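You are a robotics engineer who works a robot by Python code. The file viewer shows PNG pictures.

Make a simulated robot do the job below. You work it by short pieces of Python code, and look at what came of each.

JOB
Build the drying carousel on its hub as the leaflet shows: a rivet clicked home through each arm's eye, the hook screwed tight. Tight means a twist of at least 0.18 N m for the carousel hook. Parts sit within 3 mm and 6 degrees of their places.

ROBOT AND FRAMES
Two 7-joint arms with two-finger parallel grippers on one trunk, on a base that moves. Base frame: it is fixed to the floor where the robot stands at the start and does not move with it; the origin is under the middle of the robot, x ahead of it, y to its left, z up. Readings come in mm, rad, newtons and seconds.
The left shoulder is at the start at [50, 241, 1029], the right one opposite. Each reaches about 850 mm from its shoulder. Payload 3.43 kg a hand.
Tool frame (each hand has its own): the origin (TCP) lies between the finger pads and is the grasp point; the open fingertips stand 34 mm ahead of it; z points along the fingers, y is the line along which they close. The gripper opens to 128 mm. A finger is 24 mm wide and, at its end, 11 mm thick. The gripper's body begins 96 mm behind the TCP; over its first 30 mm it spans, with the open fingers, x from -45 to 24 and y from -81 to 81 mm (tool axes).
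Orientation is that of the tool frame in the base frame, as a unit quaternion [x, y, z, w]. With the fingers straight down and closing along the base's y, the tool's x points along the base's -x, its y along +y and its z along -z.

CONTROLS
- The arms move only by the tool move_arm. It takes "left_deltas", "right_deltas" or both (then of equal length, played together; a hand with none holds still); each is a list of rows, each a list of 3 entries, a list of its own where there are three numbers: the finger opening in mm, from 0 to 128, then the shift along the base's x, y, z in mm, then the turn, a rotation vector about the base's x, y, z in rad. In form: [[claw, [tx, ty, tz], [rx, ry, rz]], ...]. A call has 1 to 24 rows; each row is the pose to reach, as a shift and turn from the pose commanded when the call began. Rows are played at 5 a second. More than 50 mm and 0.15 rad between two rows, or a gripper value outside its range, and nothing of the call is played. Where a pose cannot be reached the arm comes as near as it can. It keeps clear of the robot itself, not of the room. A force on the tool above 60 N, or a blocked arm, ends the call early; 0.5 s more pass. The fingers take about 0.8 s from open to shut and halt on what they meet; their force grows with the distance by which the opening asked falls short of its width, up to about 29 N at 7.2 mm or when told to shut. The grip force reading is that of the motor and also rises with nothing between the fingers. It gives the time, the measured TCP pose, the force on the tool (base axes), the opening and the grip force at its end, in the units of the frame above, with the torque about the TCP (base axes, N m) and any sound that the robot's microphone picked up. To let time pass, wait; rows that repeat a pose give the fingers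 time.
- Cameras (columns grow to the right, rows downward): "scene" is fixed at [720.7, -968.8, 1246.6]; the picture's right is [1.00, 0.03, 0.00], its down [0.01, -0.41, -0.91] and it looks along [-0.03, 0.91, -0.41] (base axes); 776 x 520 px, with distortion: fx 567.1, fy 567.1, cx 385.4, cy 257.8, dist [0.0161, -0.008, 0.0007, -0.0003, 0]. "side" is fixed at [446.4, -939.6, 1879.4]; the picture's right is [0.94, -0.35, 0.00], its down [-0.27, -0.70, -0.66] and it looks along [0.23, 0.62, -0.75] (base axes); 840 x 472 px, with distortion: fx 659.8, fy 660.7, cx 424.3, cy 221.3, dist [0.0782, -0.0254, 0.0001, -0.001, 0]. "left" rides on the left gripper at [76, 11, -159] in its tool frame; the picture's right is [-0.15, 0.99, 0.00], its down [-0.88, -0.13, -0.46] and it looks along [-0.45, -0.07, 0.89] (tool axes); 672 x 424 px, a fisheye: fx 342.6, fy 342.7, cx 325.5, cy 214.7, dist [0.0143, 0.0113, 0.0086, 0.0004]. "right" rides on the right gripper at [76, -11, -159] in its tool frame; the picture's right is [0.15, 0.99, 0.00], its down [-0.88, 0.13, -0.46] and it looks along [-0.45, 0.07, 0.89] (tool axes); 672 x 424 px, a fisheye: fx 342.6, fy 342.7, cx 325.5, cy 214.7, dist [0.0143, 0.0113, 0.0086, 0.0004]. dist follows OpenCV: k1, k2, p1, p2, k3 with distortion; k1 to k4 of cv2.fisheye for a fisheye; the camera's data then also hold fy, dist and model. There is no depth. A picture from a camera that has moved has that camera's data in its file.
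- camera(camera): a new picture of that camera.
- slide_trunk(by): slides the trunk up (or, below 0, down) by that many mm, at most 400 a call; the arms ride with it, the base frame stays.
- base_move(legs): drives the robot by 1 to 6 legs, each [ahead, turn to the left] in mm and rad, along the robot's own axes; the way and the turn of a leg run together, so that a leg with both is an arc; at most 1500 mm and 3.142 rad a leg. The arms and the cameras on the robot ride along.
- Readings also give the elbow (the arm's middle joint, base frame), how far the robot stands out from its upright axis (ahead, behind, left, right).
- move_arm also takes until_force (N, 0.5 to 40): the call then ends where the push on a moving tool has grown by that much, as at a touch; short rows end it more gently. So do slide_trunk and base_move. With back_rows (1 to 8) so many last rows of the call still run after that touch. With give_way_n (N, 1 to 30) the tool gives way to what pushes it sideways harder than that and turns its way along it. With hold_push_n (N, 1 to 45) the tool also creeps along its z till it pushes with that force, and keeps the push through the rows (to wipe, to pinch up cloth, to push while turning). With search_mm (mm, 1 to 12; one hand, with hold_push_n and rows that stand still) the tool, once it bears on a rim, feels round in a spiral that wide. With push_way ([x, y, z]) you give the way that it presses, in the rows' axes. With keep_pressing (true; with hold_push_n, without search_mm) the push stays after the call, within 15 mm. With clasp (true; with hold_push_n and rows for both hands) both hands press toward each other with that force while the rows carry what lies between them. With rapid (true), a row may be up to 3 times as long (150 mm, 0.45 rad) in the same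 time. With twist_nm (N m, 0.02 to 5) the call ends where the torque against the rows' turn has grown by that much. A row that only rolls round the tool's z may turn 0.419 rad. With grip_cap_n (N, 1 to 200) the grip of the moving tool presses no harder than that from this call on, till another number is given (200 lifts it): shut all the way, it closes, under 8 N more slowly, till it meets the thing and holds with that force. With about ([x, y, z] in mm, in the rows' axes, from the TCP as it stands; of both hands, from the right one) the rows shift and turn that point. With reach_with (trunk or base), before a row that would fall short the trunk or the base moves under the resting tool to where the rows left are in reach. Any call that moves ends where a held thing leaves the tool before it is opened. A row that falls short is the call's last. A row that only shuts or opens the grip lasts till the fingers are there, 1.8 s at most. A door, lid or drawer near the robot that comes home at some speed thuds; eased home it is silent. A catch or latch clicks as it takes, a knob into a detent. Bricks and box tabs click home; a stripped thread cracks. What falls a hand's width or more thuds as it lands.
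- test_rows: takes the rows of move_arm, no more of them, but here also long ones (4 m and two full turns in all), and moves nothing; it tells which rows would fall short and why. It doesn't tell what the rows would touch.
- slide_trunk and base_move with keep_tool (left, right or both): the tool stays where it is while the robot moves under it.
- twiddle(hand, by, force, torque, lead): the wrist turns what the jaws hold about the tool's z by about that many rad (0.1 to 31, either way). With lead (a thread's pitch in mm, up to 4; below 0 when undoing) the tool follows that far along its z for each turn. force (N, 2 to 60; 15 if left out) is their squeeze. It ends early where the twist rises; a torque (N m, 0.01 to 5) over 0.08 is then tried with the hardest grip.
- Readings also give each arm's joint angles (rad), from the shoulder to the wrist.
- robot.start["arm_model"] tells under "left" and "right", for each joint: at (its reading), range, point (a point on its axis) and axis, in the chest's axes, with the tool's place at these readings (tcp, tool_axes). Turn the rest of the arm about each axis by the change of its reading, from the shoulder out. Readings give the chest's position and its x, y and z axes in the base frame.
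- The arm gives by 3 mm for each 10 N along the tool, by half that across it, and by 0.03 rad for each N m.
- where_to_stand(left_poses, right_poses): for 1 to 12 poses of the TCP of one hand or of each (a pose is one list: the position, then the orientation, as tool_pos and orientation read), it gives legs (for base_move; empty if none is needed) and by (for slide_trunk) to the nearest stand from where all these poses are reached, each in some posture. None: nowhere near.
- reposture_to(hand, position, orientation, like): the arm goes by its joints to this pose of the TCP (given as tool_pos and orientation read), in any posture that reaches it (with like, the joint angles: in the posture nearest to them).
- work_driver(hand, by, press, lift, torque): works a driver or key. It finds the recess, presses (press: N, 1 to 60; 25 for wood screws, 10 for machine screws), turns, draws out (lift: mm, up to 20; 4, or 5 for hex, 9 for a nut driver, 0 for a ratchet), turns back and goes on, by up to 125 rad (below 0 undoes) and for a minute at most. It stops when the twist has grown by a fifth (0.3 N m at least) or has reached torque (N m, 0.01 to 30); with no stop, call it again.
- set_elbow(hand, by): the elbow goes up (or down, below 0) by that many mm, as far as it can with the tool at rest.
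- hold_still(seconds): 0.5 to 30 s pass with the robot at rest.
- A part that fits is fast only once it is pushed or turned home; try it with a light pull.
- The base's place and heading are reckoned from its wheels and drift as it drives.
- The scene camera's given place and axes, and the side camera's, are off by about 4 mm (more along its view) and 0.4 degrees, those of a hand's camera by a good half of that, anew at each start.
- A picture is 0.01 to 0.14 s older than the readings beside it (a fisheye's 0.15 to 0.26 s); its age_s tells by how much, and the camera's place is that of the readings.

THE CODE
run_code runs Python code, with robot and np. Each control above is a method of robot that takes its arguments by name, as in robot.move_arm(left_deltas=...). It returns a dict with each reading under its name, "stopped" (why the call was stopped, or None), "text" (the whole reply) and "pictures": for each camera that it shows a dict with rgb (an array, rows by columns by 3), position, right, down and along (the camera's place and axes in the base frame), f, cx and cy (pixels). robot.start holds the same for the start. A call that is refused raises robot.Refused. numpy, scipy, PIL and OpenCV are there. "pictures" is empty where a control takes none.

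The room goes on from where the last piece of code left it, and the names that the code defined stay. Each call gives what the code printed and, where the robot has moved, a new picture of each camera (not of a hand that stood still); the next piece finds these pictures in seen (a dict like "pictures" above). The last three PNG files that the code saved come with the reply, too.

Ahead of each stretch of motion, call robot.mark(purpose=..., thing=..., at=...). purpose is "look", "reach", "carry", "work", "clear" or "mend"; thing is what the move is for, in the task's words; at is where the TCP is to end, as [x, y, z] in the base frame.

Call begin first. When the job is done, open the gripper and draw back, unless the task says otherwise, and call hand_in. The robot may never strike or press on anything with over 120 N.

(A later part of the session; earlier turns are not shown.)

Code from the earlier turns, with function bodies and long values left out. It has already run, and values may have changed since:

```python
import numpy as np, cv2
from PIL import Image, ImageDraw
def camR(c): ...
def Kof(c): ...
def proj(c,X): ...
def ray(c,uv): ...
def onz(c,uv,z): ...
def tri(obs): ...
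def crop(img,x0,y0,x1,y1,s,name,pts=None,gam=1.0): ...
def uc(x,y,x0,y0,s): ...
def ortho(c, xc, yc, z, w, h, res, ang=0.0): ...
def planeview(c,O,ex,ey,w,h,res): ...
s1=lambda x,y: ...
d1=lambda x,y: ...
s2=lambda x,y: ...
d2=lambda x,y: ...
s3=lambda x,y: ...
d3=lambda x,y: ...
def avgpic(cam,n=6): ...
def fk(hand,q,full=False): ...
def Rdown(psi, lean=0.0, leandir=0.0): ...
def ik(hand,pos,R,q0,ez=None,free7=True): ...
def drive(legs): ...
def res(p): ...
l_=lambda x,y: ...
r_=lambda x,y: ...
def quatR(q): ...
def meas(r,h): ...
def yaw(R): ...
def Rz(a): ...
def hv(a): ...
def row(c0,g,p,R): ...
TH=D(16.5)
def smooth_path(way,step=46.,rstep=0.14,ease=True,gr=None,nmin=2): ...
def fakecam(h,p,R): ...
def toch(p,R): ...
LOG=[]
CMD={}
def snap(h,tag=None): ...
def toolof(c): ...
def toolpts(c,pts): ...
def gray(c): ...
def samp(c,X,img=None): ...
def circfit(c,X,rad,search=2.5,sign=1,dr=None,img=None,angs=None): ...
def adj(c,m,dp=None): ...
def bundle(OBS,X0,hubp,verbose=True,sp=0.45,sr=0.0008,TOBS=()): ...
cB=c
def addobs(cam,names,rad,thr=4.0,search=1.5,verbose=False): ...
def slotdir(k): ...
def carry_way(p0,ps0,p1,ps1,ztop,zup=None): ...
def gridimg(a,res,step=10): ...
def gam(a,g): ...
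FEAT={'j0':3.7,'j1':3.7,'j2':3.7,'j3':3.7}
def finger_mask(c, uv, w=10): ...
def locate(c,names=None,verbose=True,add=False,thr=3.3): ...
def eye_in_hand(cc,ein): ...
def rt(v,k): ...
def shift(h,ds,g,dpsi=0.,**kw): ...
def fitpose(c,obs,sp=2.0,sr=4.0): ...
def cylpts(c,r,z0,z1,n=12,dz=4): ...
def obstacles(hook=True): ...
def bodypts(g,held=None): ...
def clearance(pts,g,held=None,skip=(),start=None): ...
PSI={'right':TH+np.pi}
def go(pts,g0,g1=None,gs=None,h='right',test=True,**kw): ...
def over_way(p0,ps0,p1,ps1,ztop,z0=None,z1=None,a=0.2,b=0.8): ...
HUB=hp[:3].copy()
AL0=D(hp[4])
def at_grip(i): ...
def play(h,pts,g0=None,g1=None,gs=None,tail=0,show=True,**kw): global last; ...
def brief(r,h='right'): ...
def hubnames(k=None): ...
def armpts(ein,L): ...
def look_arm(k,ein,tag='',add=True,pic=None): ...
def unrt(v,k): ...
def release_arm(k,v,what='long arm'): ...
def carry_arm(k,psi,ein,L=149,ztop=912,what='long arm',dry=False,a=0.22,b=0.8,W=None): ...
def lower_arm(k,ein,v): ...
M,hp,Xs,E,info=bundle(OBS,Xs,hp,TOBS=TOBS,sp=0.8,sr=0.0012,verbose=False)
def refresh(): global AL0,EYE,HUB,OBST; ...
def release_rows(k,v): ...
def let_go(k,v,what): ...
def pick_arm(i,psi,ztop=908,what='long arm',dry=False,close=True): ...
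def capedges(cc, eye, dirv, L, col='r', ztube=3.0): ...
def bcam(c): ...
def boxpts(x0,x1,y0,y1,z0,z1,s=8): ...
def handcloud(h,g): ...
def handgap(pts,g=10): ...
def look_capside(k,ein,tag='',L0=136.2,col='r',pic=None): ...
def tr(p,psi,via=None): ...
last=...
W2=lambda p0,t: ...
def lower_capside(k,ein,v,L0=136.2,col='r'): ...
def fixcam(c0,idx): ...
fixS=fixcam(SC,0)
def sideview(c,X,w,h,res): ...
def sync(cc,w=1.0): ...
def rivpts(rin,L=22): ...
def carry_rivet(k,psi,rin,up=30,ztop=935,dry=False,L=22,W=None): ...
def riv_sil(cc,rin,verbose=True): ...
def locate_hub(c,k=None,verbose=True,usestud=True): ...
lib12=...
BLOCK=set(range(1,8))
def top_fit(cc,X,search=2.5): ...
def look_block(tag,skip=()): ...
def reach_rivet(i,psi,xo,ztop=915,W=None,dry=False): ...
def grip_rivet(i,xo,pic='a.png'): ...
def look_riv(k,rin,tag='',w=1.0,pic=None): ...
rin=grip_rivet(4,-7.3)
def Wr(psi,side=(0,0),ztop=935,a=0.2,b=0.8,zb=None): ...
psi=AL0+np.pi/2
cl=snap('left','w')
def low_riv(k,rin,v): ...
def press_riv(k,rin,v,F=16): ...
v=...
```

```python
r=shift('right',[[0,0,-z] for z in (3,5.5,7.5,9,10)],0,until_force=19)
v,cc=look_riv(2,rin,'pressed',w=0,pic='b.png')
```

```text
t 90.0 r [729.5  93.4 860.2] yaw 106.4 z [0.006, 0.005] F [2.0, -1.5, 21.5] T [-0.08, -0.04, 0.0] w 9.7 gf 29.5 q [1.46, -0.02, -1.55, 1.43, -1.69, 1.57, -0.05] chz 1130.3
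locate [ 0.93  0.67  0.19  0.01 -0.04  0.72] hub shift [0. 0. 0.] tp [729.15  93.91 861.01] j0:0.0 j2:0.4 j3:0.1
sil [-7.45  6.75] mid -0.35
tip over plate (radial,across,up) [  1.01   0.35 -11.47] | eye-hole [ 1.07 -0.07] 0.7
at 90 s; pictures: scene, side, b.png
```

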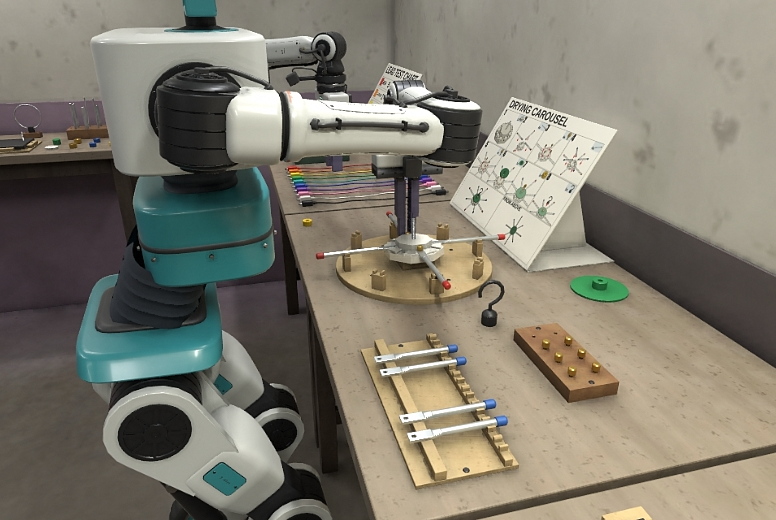

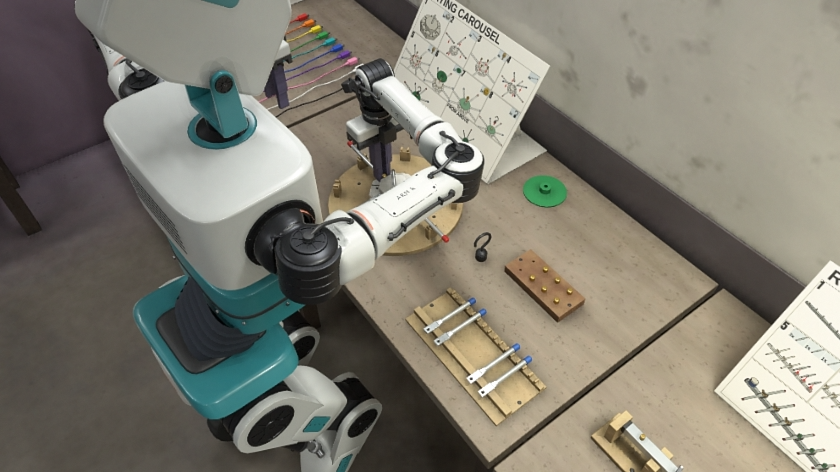

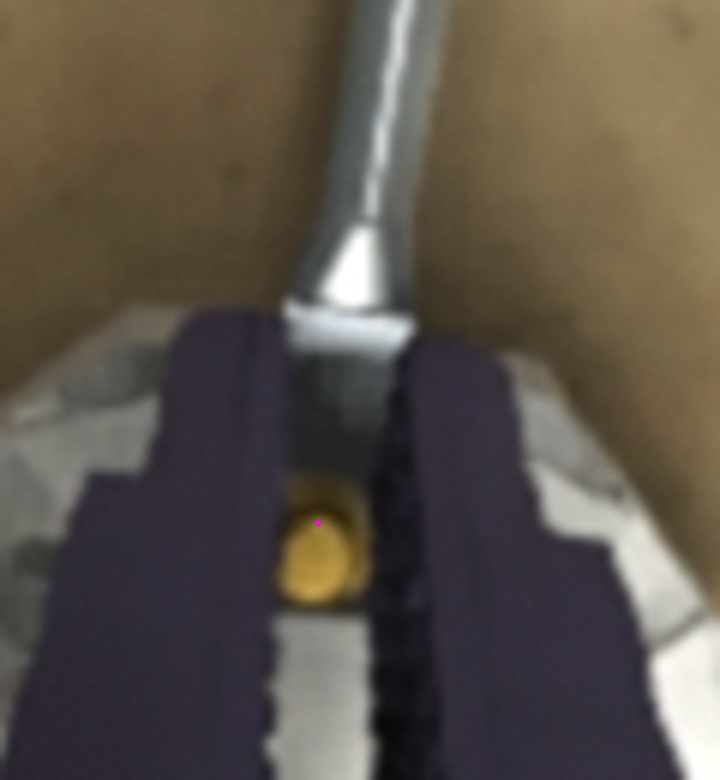

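```python
robot.mark(purpose="mend",thing="rivet",at=[729.8,93.0,865.0])
d=unrt(np.array([-1.5,0,0]),2)
r=shift('right',[[0,0,6],[0,0,11],[0,0,11],d+[0,0,15],d+[0,0,15],d+[0,0,15]],[0,0,15,15,15,0])
v,cc=look_riv(2,rin,'regrip',w=0,pic='a.png')
robot.mark(purpose="work",thing="rivet",at=[729.8,93.0,863.0])
r=shift('right',[[0,0,-z] for z in (3,6,8.5,10.5,12)],0,until_force=21)
v,cc=look_riv(2,rin,'pressed',w=0,pic='b.png')
```

```text
t 92.3 r [729.   91.5 866.3] yaw 106.5 z [0.003, -0.002] F [0.5, 0.1, 0.1] T [-0.02, 0.0, -0.03] w 9.7 gf 28.4 q [1.48, -0.01, -1.55, 1.44, -1.67, 1.59, -0.05] chz 1130.2
locate [-0.52  0.23 -0.31 -0.06  0.06  0.33] hub shift [0. 0. 0.] tp [729.09  91.21 866.47] j0:0.3 j2:0.6 j3:0.1
sil [-5.05  9.1 ] mid 2.03
tip over plate (radial,across,up) [-1.91  1.3  -5.95] | eye-hole [0.96 0.53] 0.8
t 93.5 r [729.   91.1 861.5] yaw 106.4 z [0.001, 0.002] F [0.9, 0.4, 16.7] T [-0.13, -0.09, 0.01] w 9.7 gf 29.1 q [1.47, -0.01, -1.55, 1.44, -1.68, 1.57, -0.05] chz 1129.9
   >> heard: snap
locate [ 0.07  0.84  0.25 -0.06  0.08  1.02] hub shift [0. 0. 0.] tp [729.4   92.12 861.93] j0:0.1 j2:0.5 j3:0.1
sil [-5.05  9.1 ] mid 2.03
tip over plate (radial,across,up) [ -0.88   0.71 -10.52] | eye-hole [0.76 0.31] 0.6
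at 94 s; pictures: scene, side, a.png, b.png
```

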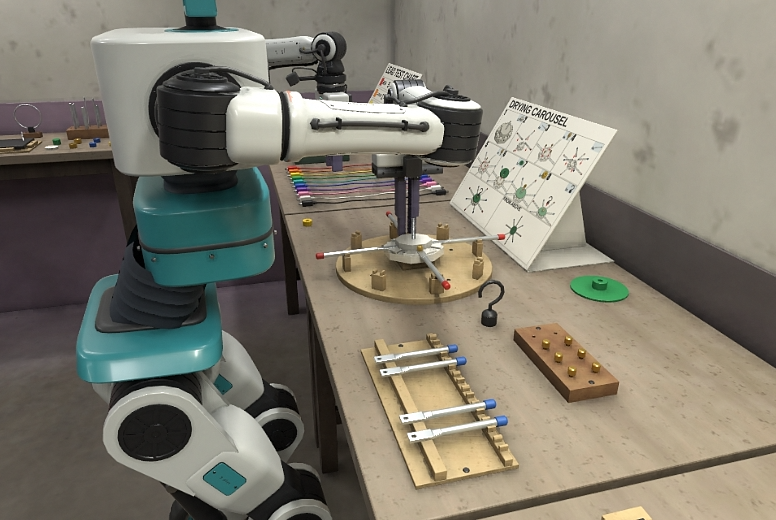

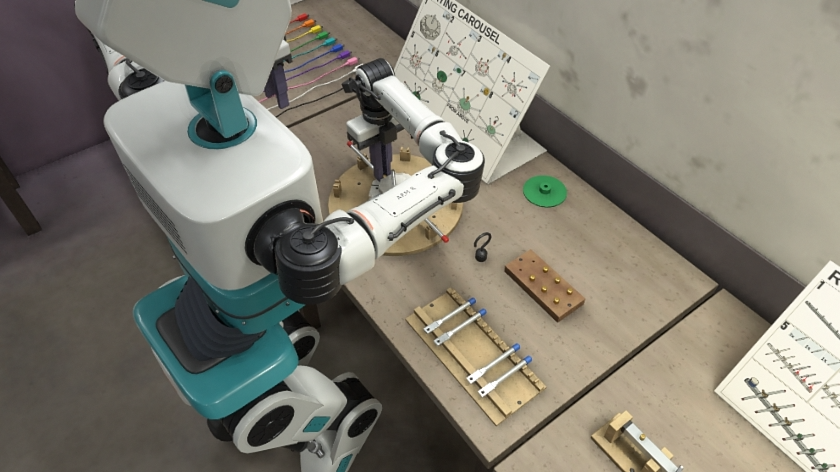

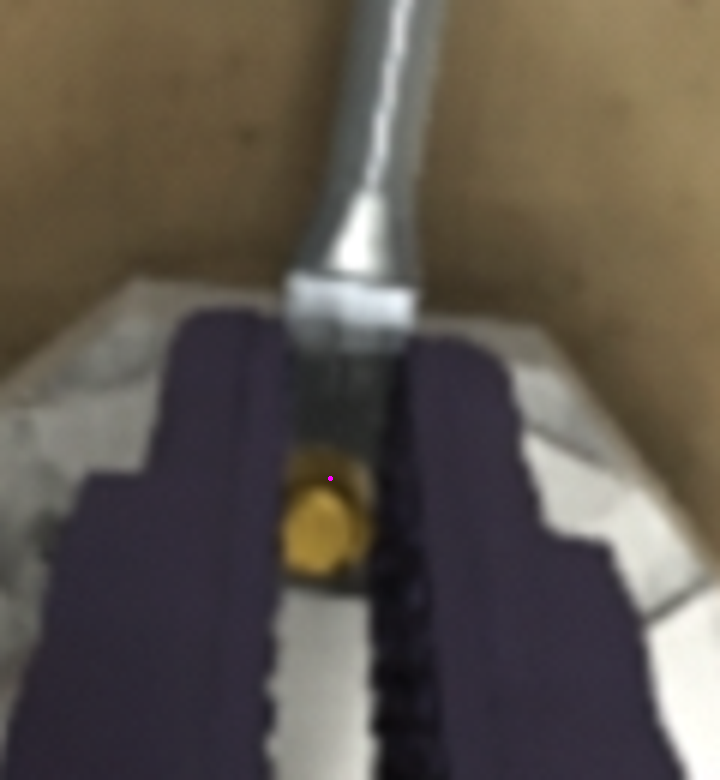

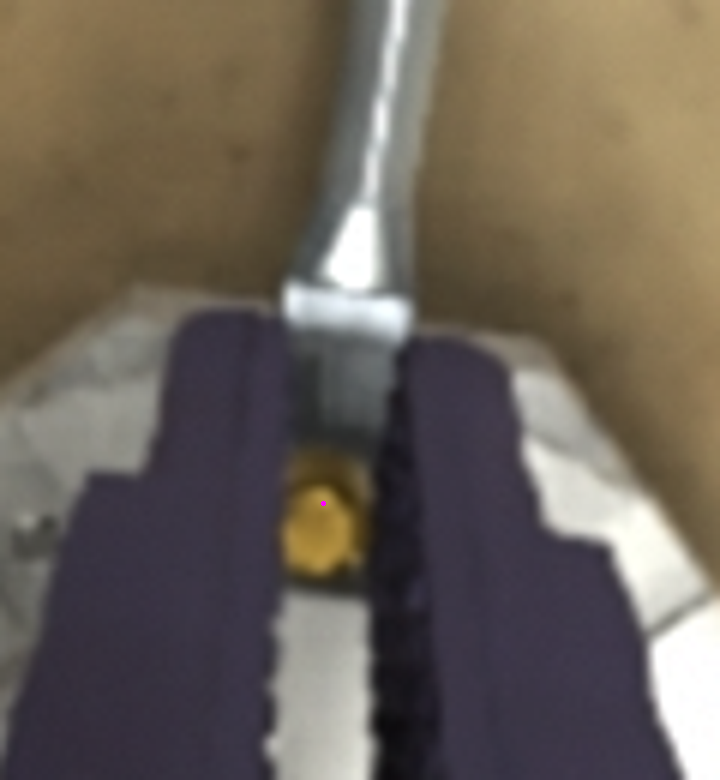

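```python
def pull_riv():
    F=last['right_wrist_force'][2]; up=F/1.88+2.3
    r=shift('right',[[0,0,up*0.55],[0,0,up],[0,0,up]],0)
    return r['right_wrist_force'][2]
def free_riv(k,g=18):
    robot.mark(purpose="clear",thing="rivet",at=(np.array(last['right_tool_pos'])+[0,0,24]).tolist())
    r=shift('right',[[0,0,-1],[0,0,-1],[0,0,8],[0,0,24]],[0,g,g,g])
    c=snap('right','rel riv%d'%k); cc=locate_hub(c,k)
    CMD['right']=(np.r_[cc['tp'][:2],0.5*(r['right_tool_pos'][2]+toolof(c)[0][2])],CMD['right'][1])
    return cc
f=pull_riv()
if f<-0.8:
    cc=free_riv(2)
    cl=snap('left','w'); crop(cl['rgb'],0,200,110,310,8,'c.png',gam=1.0)
```

```text
t 94.4 r [730.4  90.3 862.4] yaw 106.4 z [0.004, -0.005] F [0.1, -1.6, -0.1] T [-0.05, -0.02, -0.02] w 9.7 gf 29.2 q [1.47, -0.01, -1.55, 1.44, -1.67, 1.58, -0.05] chz 1130.9
at 95 s; pictures: scene, side
```

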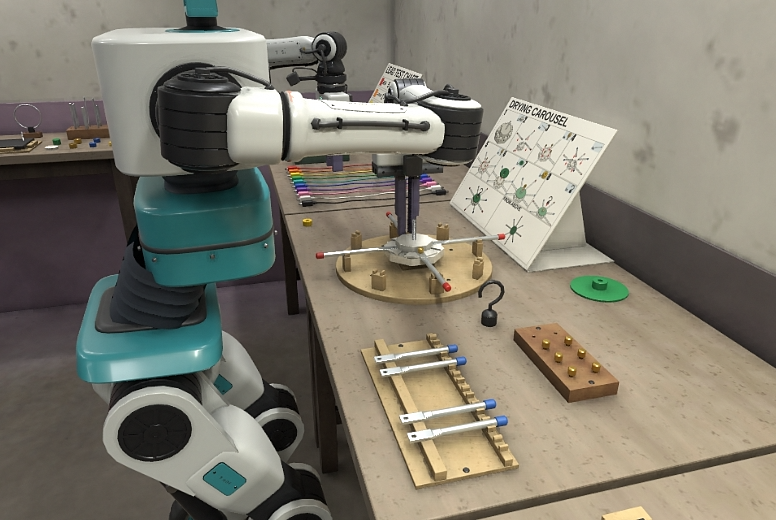

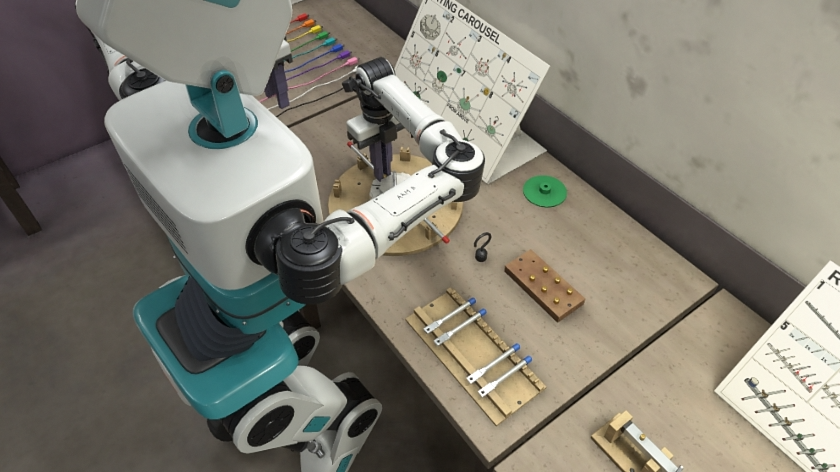

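```python
r=shift('right',[[0,0,2],[0,0,2]],0)
if r['right_wrist_force'][2]<-0.8:
    cc=free_riv(2)
    cl=snap('left','w'); crop(cl['rgb'],0,200,110,310,8,'c.png',gam=1.0)
```

```text
t 95.2 r [730.3  90.8 865.2] yaw 106.4 z [0.001, -0.006] F [1.8, -1.9, -0.4] T [-0.07, -0.05, 0.0] w 9.7 gf 28.6 q [1.47, -0.01, -1.55, 1.44, -1.67, 1.58, -0.05] chz 1131.0
at 95 s; pictures: scene, side
```

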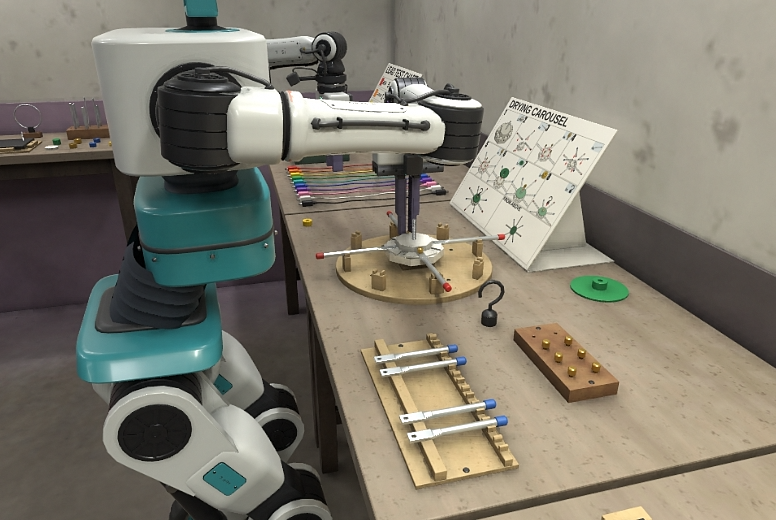

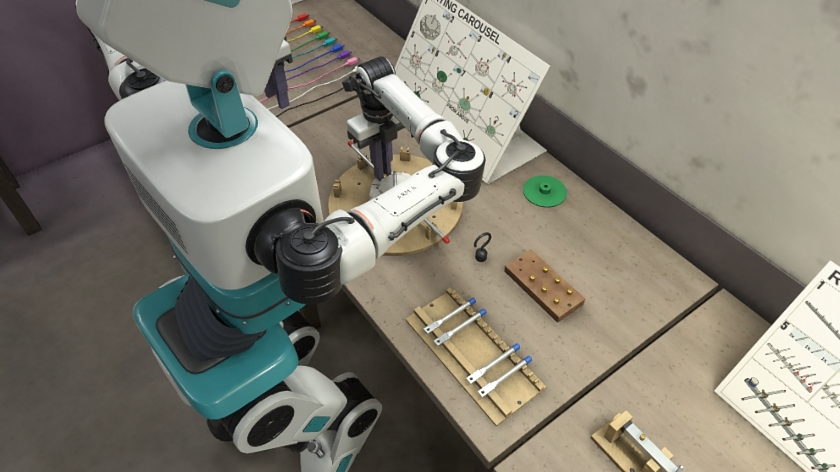

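```python
prev=[c for c in LOG if c['hand']=='left'][-1]
cl=snap('left','w')
a=np.array(crop(prev['rgb'],0,190,200,310,5,'a.png')); b=np.array(crop(cl['rgb'],0,190,200,310,5,'a.png'))
Image.fromarray(np.vstack([a,b])).save('a.png')
v,cc=look_riv(2,rin,'pull',w=0,pic='b.png')
```

```text
locate [ 1.36  0.42 -1.01  0.08 -0.12  0.21] hub shift [0. 0. 0.] tp [729.83  91.16 864.89] j0:0.2 j2:0.5 j3:0.1
sil [-5.05  9.05] mid 2.00
tip over plate (radial,across,up) [-2.09  0.8  -7.54] | eye-hole [1.41 0.12] 1.1
at 95 s; pictures: a.png, b.png
```

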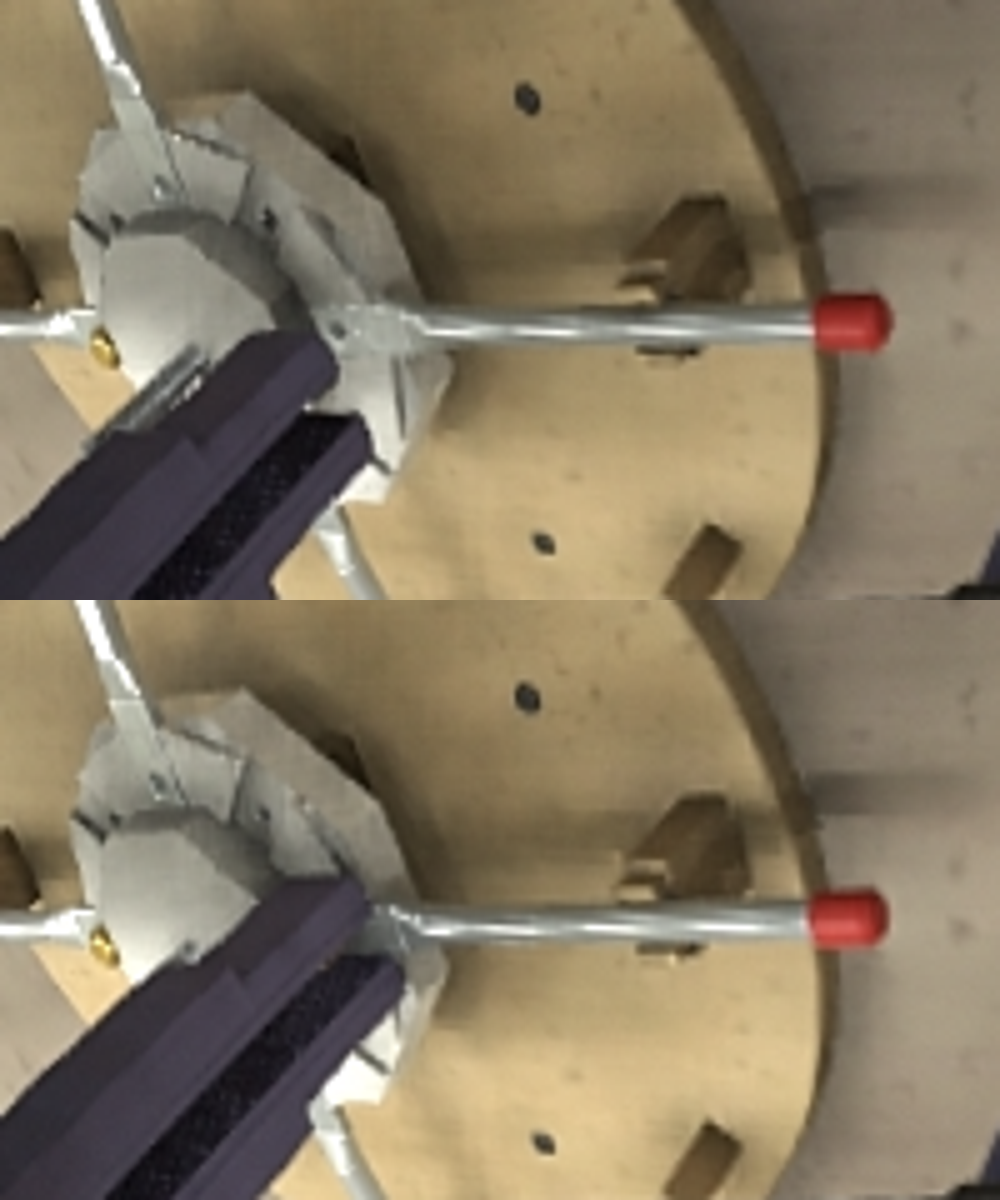

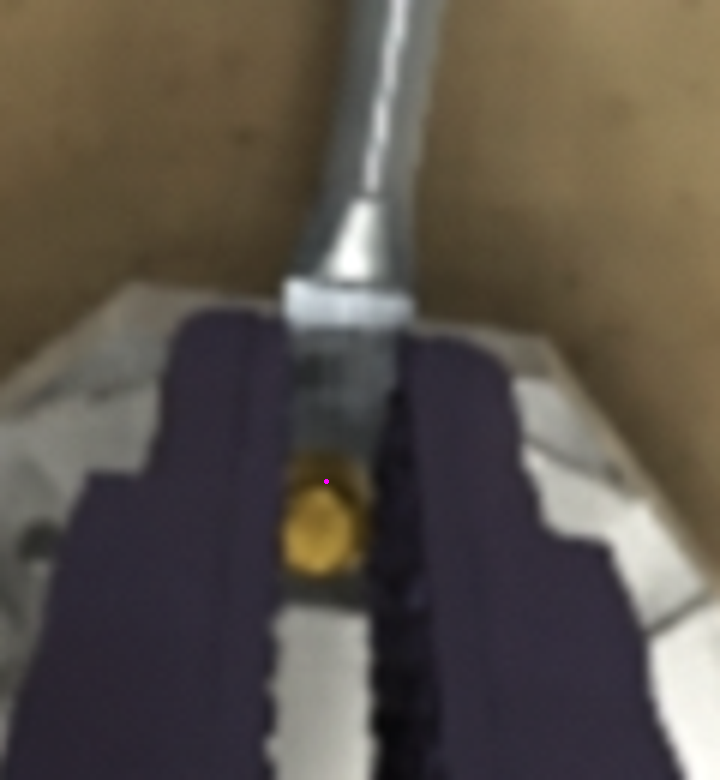

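```python
robot.mark(purpose="clear",thing="rivet",at=[729.8,91.5,888])
r=shift('right',[[0,0,-2.8],[0,0,-2.8],[0,0,7],[0,0,23]],[0,18,18,18])
c=snap('right','rel riv2'); cc=locate_hub(c,2)
CMD['right']=(np.r_[cc['tp'][:2],0.5*(r['right_tool_pos'][2]+toolof(c)[0][2])],CMD['right'][1])
def headz(cc,k,name):
    X=cc['pt']('h%d'%k) if 'pt' in cc else Xs['h%d'%k]
    return gridimg(sideview(cc,np.r_[X[:2],832],30,44,0.07),0.07,5)
cl=snap('left','w'); clc=locate_hub(cl,None,usestud=False)
Image.fromarray(np.hstack([np.array(headz(cc,2,'')),np.array(headz(bcam(cB) if False else locate_hub([x for x in LOG if x['tag']=='rel riv6'][0],6,False),6,''))])).save('a.png')
crop(cl['rgb'],0,200,110,310,8,'c.png',gam=1.0)
```

```text
t 96.6 r [730.1  90.3 890.4] yaw 106.4 z [0.005, -0.004] F [-0.6, 0.3, 0.1] T [-0.01, -0.02, 0.02] w 17.6 gf 0.0 q [1.51, -0.01, -1.52, 1.44, -1.64, 1.62, -0.05] chz 1131.0
locate [-0.14  1.84 -0.3   0.08  0.   -0.09] hub shift [0. 0. 0.] tp [730.02  92.97 889.96] j3:0.0
locate [ 0.77  0.93 -0.17  0.1  -0.06  0.41] hub shift [0. 0. 0.] tp [559.53 347.33 928.93] j3:0.2
at 97 s; pictures: scene, right, side, a.png, c.png
```

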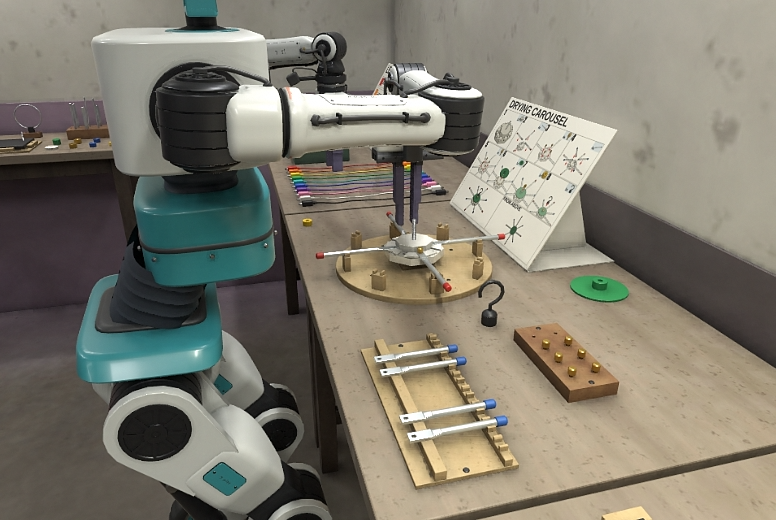

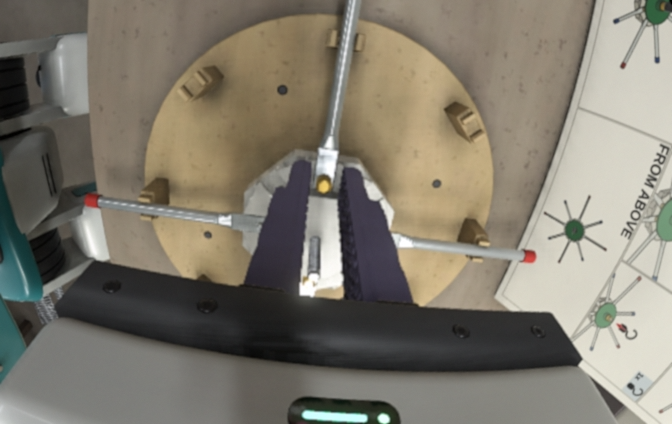

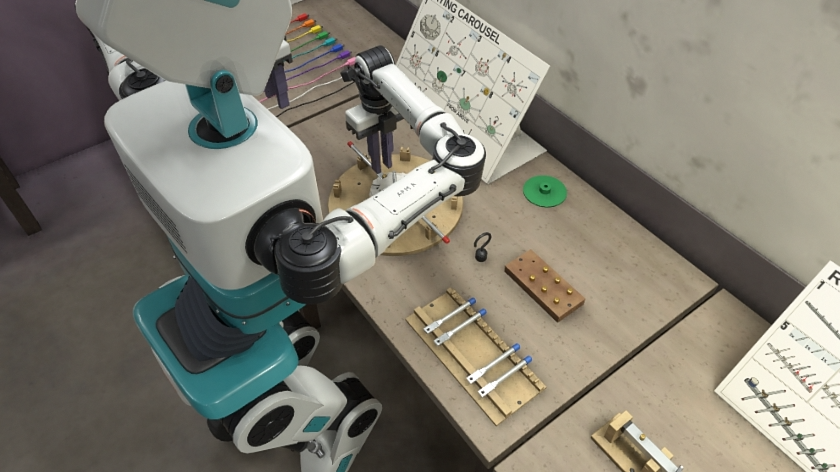

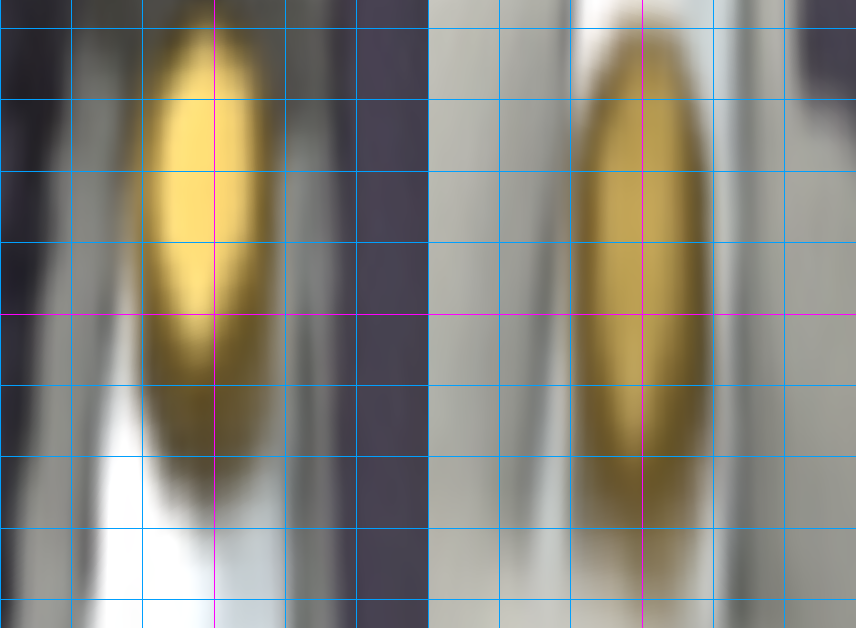

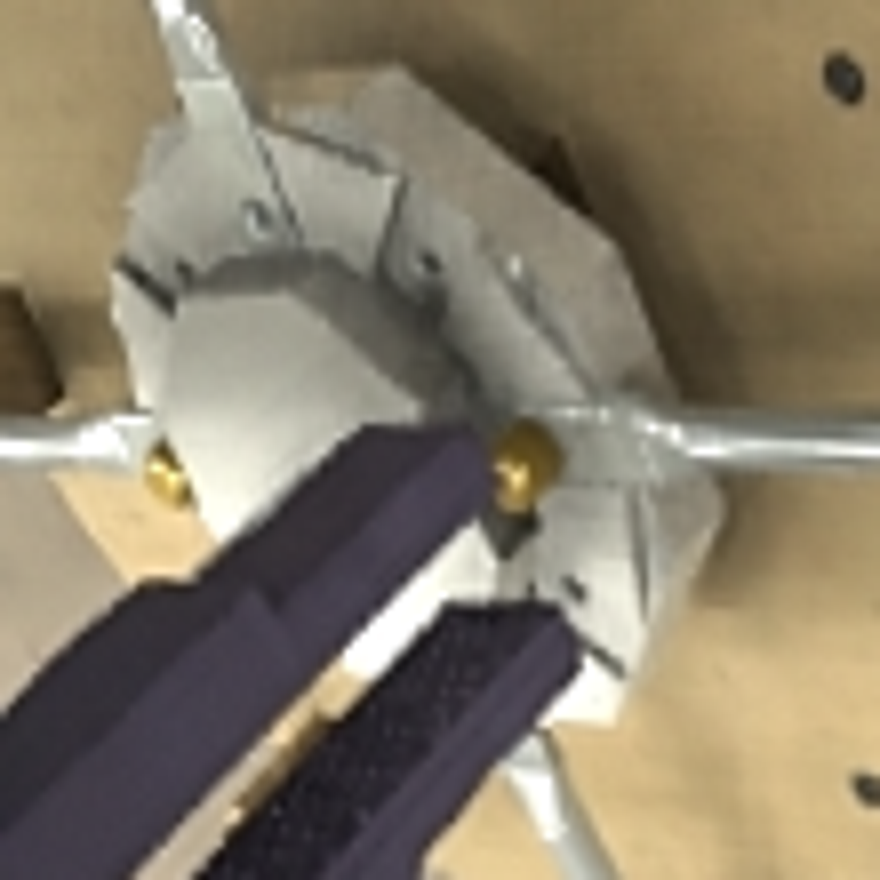

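```python
def grip_rivet(i,xo,pic='a.png',zt=26.9):
    cc=look_block('over riv%d'%i); psi=PSI['right']
    z=CMD['right'][0][2]
    if cc['n']>=2: sync(cc,0.4)
    CMD['right'][0][2]=0.6*z+0.4*0.5*(last['right_tool_pos'][2]+toolof(LOG[-1])[0][2])
    g=Xs['rt%d'%i]-xo*hv(psi); g[2]=Xs['rt%d'%i][2]+zt
    d=g-CMD['right'][0]; print('down',d)
    r=shift('right',[d*[1,1,0.5],d*[1,1,0.9],d,d],[20,20,20,0])
    BLOCK.discard(i)
    cc=look_block('grip riv%d'%i); sync(cc,0.7)
    r0=cc['tR'].T@(Xs['rt%d'%i]-cc['tp'])
    C,s=top_fit(cc,Xs['rt%d'%i],1.5); r1=cc['tR'].T@(C-cc['tp']); print('by map',r0,'by top',r1,round(s,1))
    rin=r1 if s>5 else r0; rin[1]=0
    crop(cc['rgb'],270,120,390,240,6,pic,proj(cc,cc['tp']+cc['tR']@rin))
    return rin
CMD['right']=(np.array([730.0,91.3,889.5]),CMD['right'][1])
psi=TH
W=lambda p0,t:[[*p0,PSI['right']],[p0[0]+12,p0[1]+2,915,PSI['right']-0.05],[*(p0+0.22*(t-p0))[:2]+[14,10],925,PSI['right']-0.35],[*(p0+0.78*(t-p0))[:2],915,psi+0.2],[t[0],t[1],t[2]+16,psi],[*t,psi]]
pts=reach_rivet(1,psi,7.3,W=W,dry=True)
r=reach_rivet(1,psi,7.3,W=W)
rin=grip_rivet(1,7.3)
cl=snap('left','w'); crop(cl['rgb'],0,200,110,310,8,'c.png',gam=1.0)
sc=fixS(robot.camera(camera='scene')['pictures']['scene']); crop(sc['rgb'],375,210,455,275,12,'b.png')
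```

```text
15 {'stud': (8, 2), 'boss': (22, 0), 'hubrim': (34, 0), 'hook': (18, 11), 'block': (10, 14)}
15 {'stud': (8, 2), 'boss': (22, 0), 'hubrim': (34, 0), 'hook': (18, 11), 'block': (10, 14)}
t 99.8 r [ 920.4 -270.6  857. ] yaw 16.4 z [-0.002, 0.002] F [0.1, 0.1, -1.5] T [-0.03, -0.01, 0.0] w 19.5 gf 0.1 q [1.38, 1.04, -1.44, 1.72, -1.67, 1.55, 0.74] chz 1131.0
locate dp [-0.26 -0.04  1.06 -0.2  -0.15 -0.42] tp [ 919.94 -269.2   858.42] yaw 16.29 rscr0:1.1 rscr1:0.9 rt2:0.8 rt3:0.5 rt5:0.3 rt6:0.3 rt7:0.4
down [  0.42  -0.41 -18.19]
t 101.2 r [ 920.1 -271.8  838.9] yaw 16.4 z [-0.002, 0.002] F [-0.2, 0.2, 0.8] T [0.0, -0.02, -0.06] w 9.6 gf 28.4 q [1.35, 1.04, -1.45, 1.72, -1.69, 1.52, 0.74] chz 1131.0
locate dp [-1.27 -0.46  0.36 -0.24 -0.15 -0.56] tp [ 919.7  -271.34  839.53] yaw 16.38 rscr0:1.2 rscr1:1.1 rt2:0.8 rt3:0.5 rt5:0.3 rt6:0.3 rt7:0.4
by map [ 8.87 -0.7  27.12] by top [11.06  0.4  27.12] 1.5
at 101 s; pictures: scene, right, side, a.png, c.png, b.png
```

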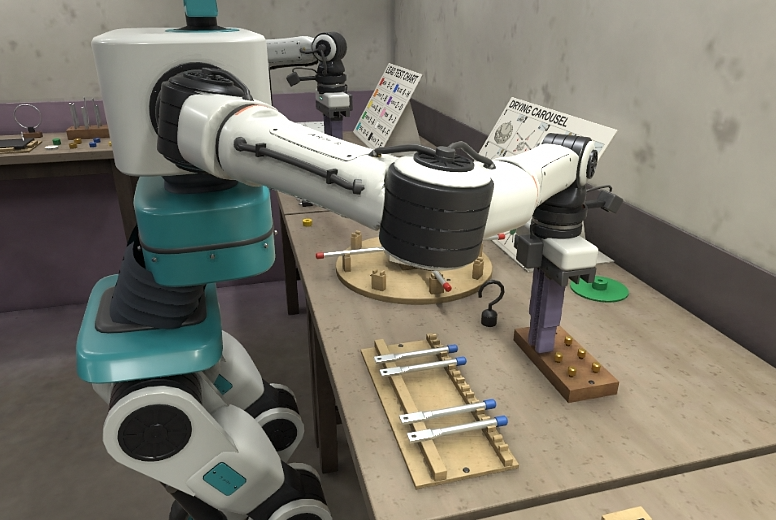

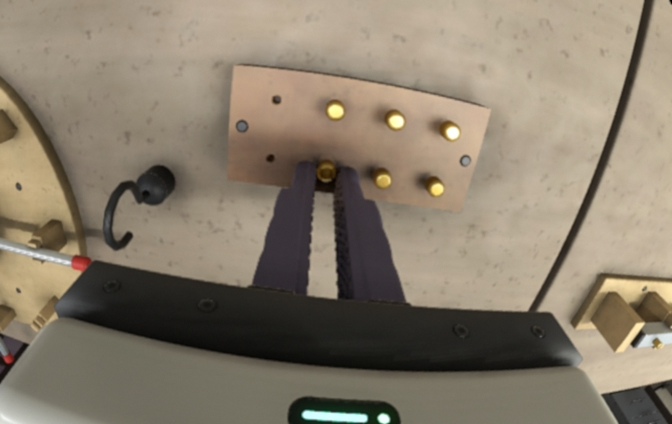

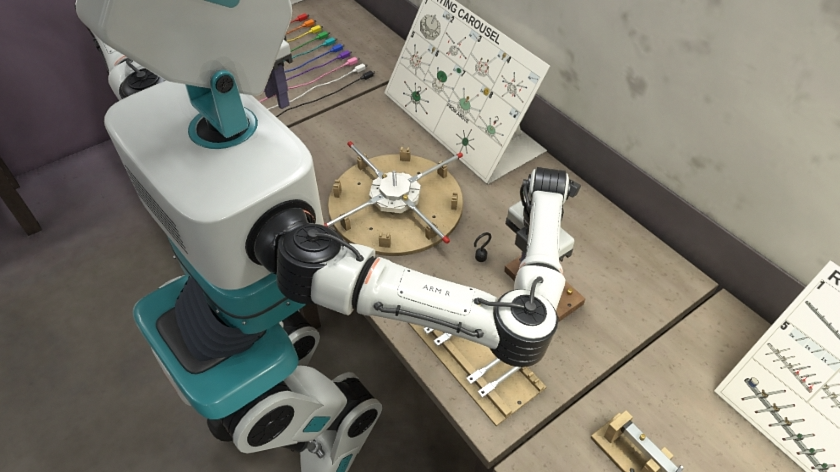

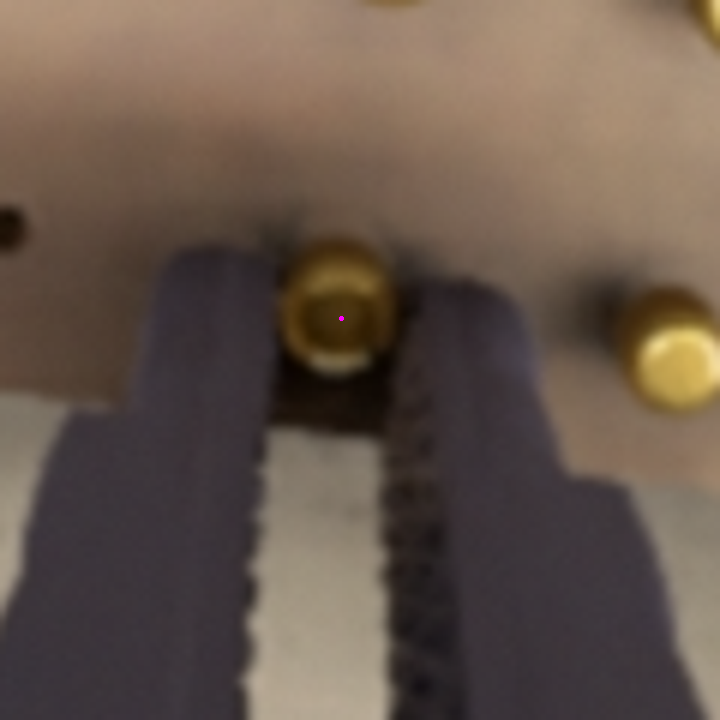

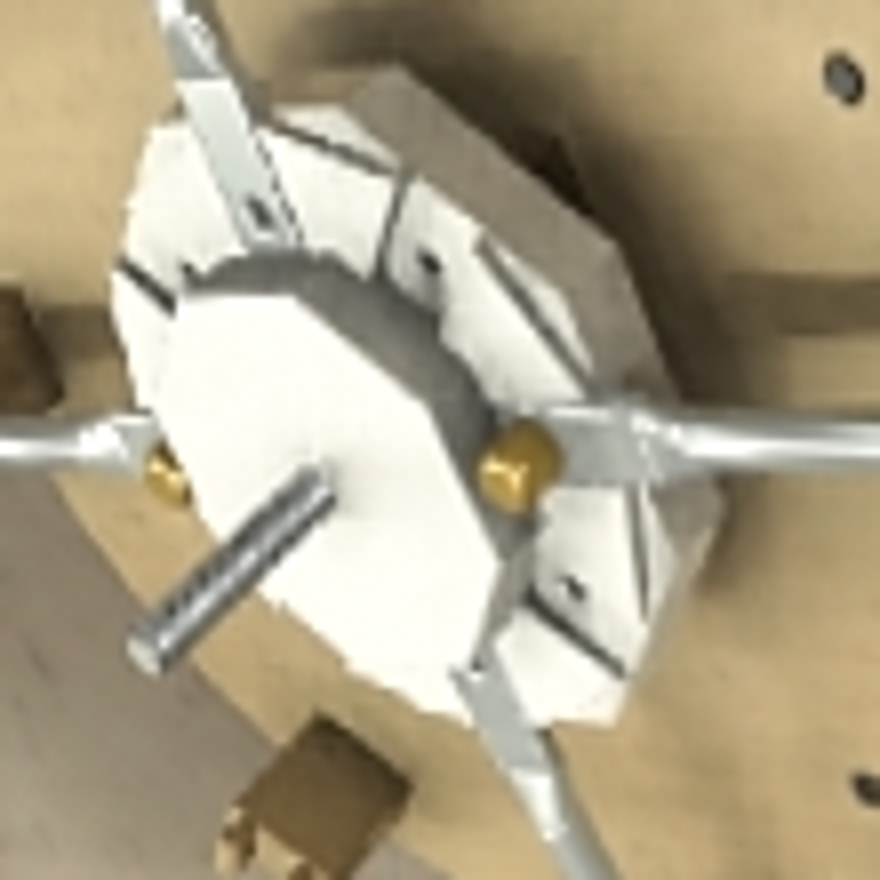

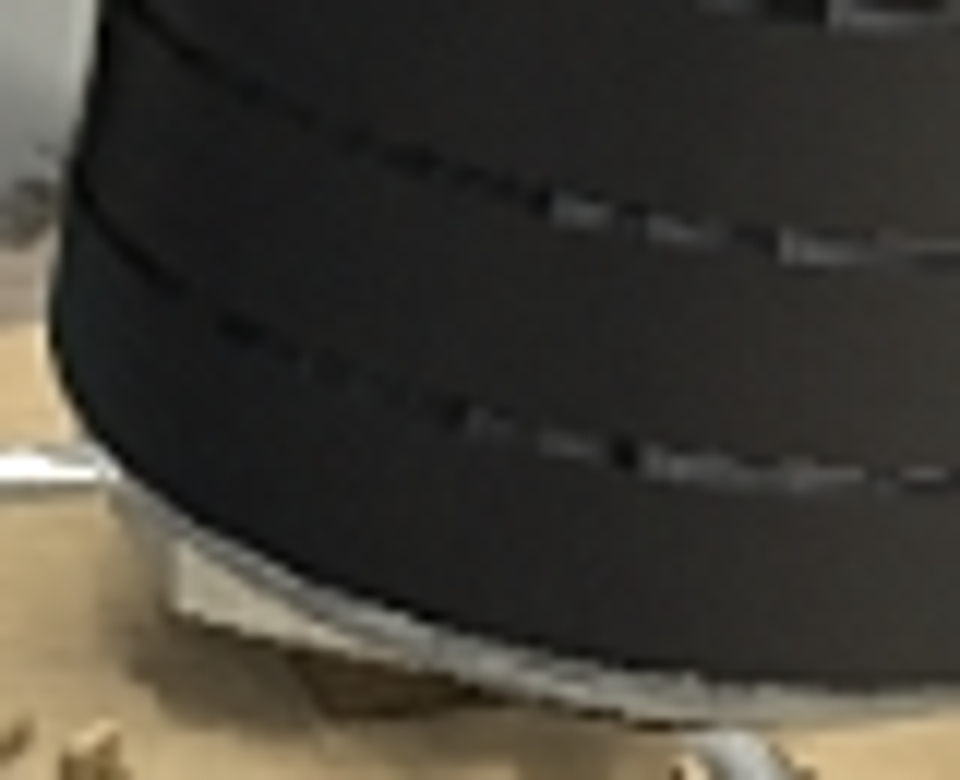

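```python
def leftfit(cl,extra=()):
    cc=adj(cl,M['left']); cc['g']=gray(cl); obs=[]
    for n in ('j0','j3','j2')+tuple(extra):
        C,uv,s=circfit(cc,Xs[n],FEAT[n],search=4,dr=1.5)
        if s>3: obs.append((n,uv,0.3))
    return obs
obs=leftfit(cl,('h1','h3'))+[('stud',np.array(uc(144,658,0,200,8)),0.4)]
clc=fitpose(cl,obs,2,3)
ims=[np.array(gridimg(sideview(clc,np.r_[Xs['h%d'%k][:2],831],24,36,0.06),0.06,5)) for k in (2,6)]
ims.append(np.array(gridimg(sideview(clc,np.r_[HUB[:2],836],24,36,0.06),0.06,5)))
Image.fromarray(np.hstack(ims)).save('a.png')
for k in (2,6):
    v=Xs['h%d'%k]-clc['position']; print(k,'tan elevation',-v[2]/np.hypot(*v[:2]))
```

```text
[-0.41  2.45  1.55 -2.03  1.37  1.13] [0.83 0.74 1.   2.28 2.27 2.01] [('j0', [0.09, -0.26]), ('j3', [0.17, 0.0]), ('j2', [-0.21, 0.07]), ('h1', [0.14, -0.07]), ('h3', [0.26, 0.04]), ('stud', [-0.75, 0.33])]
2 tan elevation 0.7572916962796331
6 tan elevation 0.6285640553596765
at 101 s; pictures: a.png
```

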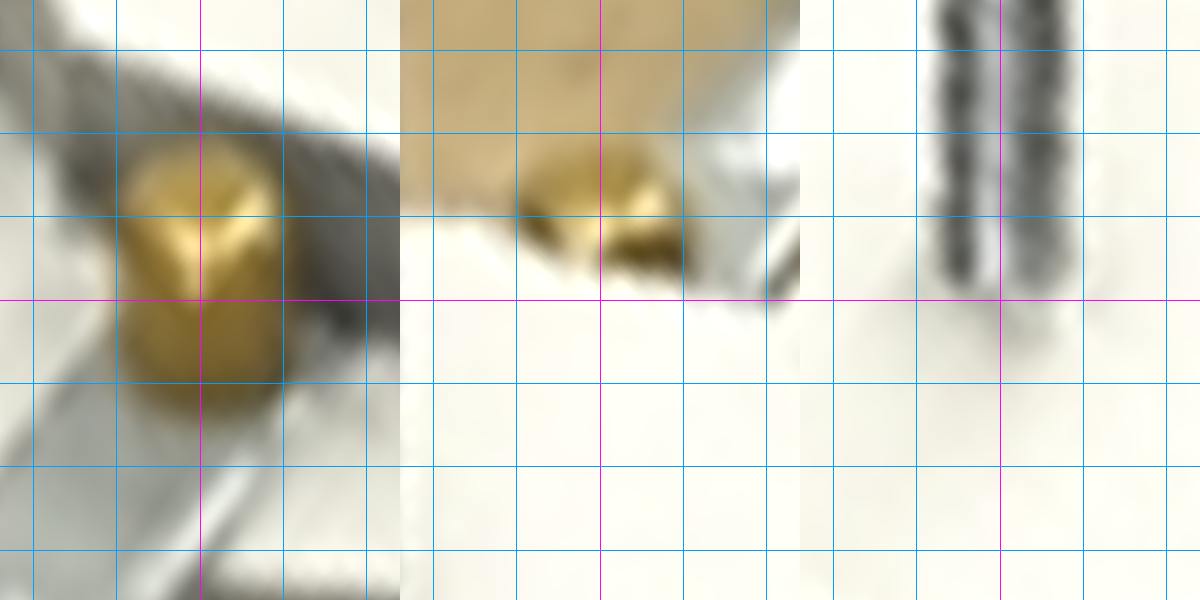

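```python
def look_riv(k,rin,tag='',w=1.0,pic=None,fix=False):
    c=snap('right','riv%d %s'%(k,tag)); cc=locate_hub(c,k)
    z=CMD['right'][0][2]
    if cc['n']>=2: sync(cc,w)
    o=riv_sil(cc,rin)
    if fix and 11<o[1]-o[0]<15 and abs(np.mean(o))<2: rin[0]+=np.mean(o)-(0.1 if rin[0]>0 else -0.2)
    tip=cc['tp']+cc['tR']@(rin+[0,0,23]); v=rt(tip-cc['pt']('h%d'%k),k)-[0,0,3.5]
    E_,uv,s=circfit(cc,cc['pt']('h%d'%k)+[0,0,3.5],3.1,search=1.5)
    print('tip over plate (radial,across,up)',v,'| eye-hole',rt(E_-cc['pt']('h%d'%k),k)[:2],round(s,1))
    if pic: crop(c['rgb'],270,110,390,240,6,pic,proj(cc,cc['pt']('h%d'%k)+[0,0,3.5]),gam=1.2)
    return v,cc
def low_riv(k,rin,v):
    d=unrt((np.array([0,0,3.5])-v)*[0.8,0.8,1],k)
    r=shift('right',[d*[1,1,0.5],d*[1,1,0.93],d],0,show=False)
    return look_riv(k,rin,'low',pic='a.png')
def press_riv(k,rin,v,F=21):
    robot.mark(purpose="work",thing="rivet",at=(CMD['right'][0]-[0,0,v[2]+11.5]).tolist())
    d=unrt(np.array([-v[0],-v[1],0])*0.8,k); z0=v[2]-1.3
    zs=[1.0,z0+1.5,z0+5,z0+8.5,z0+12,z0+15.5,z0+18.5,z0+21,z0+22.5]
    r=shift('right',[d+[0,0,-z] for z in zs],0,until_force=F)
    v,cc=look_riv(k,rin,'pressed',w=0,pic='b.png')
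    return r,v
psi=AL0
W=Wr(psi,(-8,-8),b=0.8,zb=922)
pts=carry_rivet(4,psi,rin,up=26,dry=True,L=14,W=W)
r=carry_rivet(4,psi,rin,up=26,L=14,W=W)
v,cc=look_riv(4,rin,'hover',w=0.7,pic='c.png',fix=True)
if np.hypot(*v[:2])<5 and cc['n']>=3:
    v,cc=low_riv(4,rin,v)
    if np.hypot(*v[:2])<1.1: r,v=press_riv(4,rin,v)
```

```text
14 {'stud': (29, 8), 'boss': (6, 9), 'hubrim': (10, 10), 'hook': (21, 3), 'block': (32, 0)}
14 {'stud': (29, 8), 'boss': (6, 9), 'hubrim': (10, 10), 'hook': (21, 3), 'block': (32, 0)}
t 104.3 r [695.3  32.1 888.9] yaw 16.4 z [-0.002, 0.002] F [0.4, 0.2, -0.9] T [-0.06, 0.01, 0.0] w 9.6 gf 29.3 q [1.49, 0.15, -1.5, 1.78, -1.63, 1.64, 1.7] chz 1127.8
locate [-0.66 -1.36  1.04  0.93 -0.02 -0.2 ] hub shift [-0.28  0.32 -0.54] tp [695.57  31.86 891.07] j1:0.2 j3:0.1 h1:0.3 h3:0.3 h5:0.1 h7:0.3 stud:0.4
sil [-6.45  6.4 ] mid -0.02
tip over plate (radial,across,up) [ 1.2   0.05 15.06] | eye-hole [-1.91 -0.06] 2.0
locate [-0.68  0.43  0.55  1.61 -0.1   0.58] hub shift [-0.38  0.33 -0.09] tp [698.27  32.58 878.35] j1:0.6 j3:0.2 h1:0.6 h3:0.9 h5:0.4 h7:0.6 stud:0.6
sil [-6.75  6.4 ] mid -0.17
tip over plate (radial,across,up) [-1.68  0.2   2.33] | eye-hole [-0.62  2.99] 1.7
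at 105 s; pictures: scene, right, side, c.png, a.png
```

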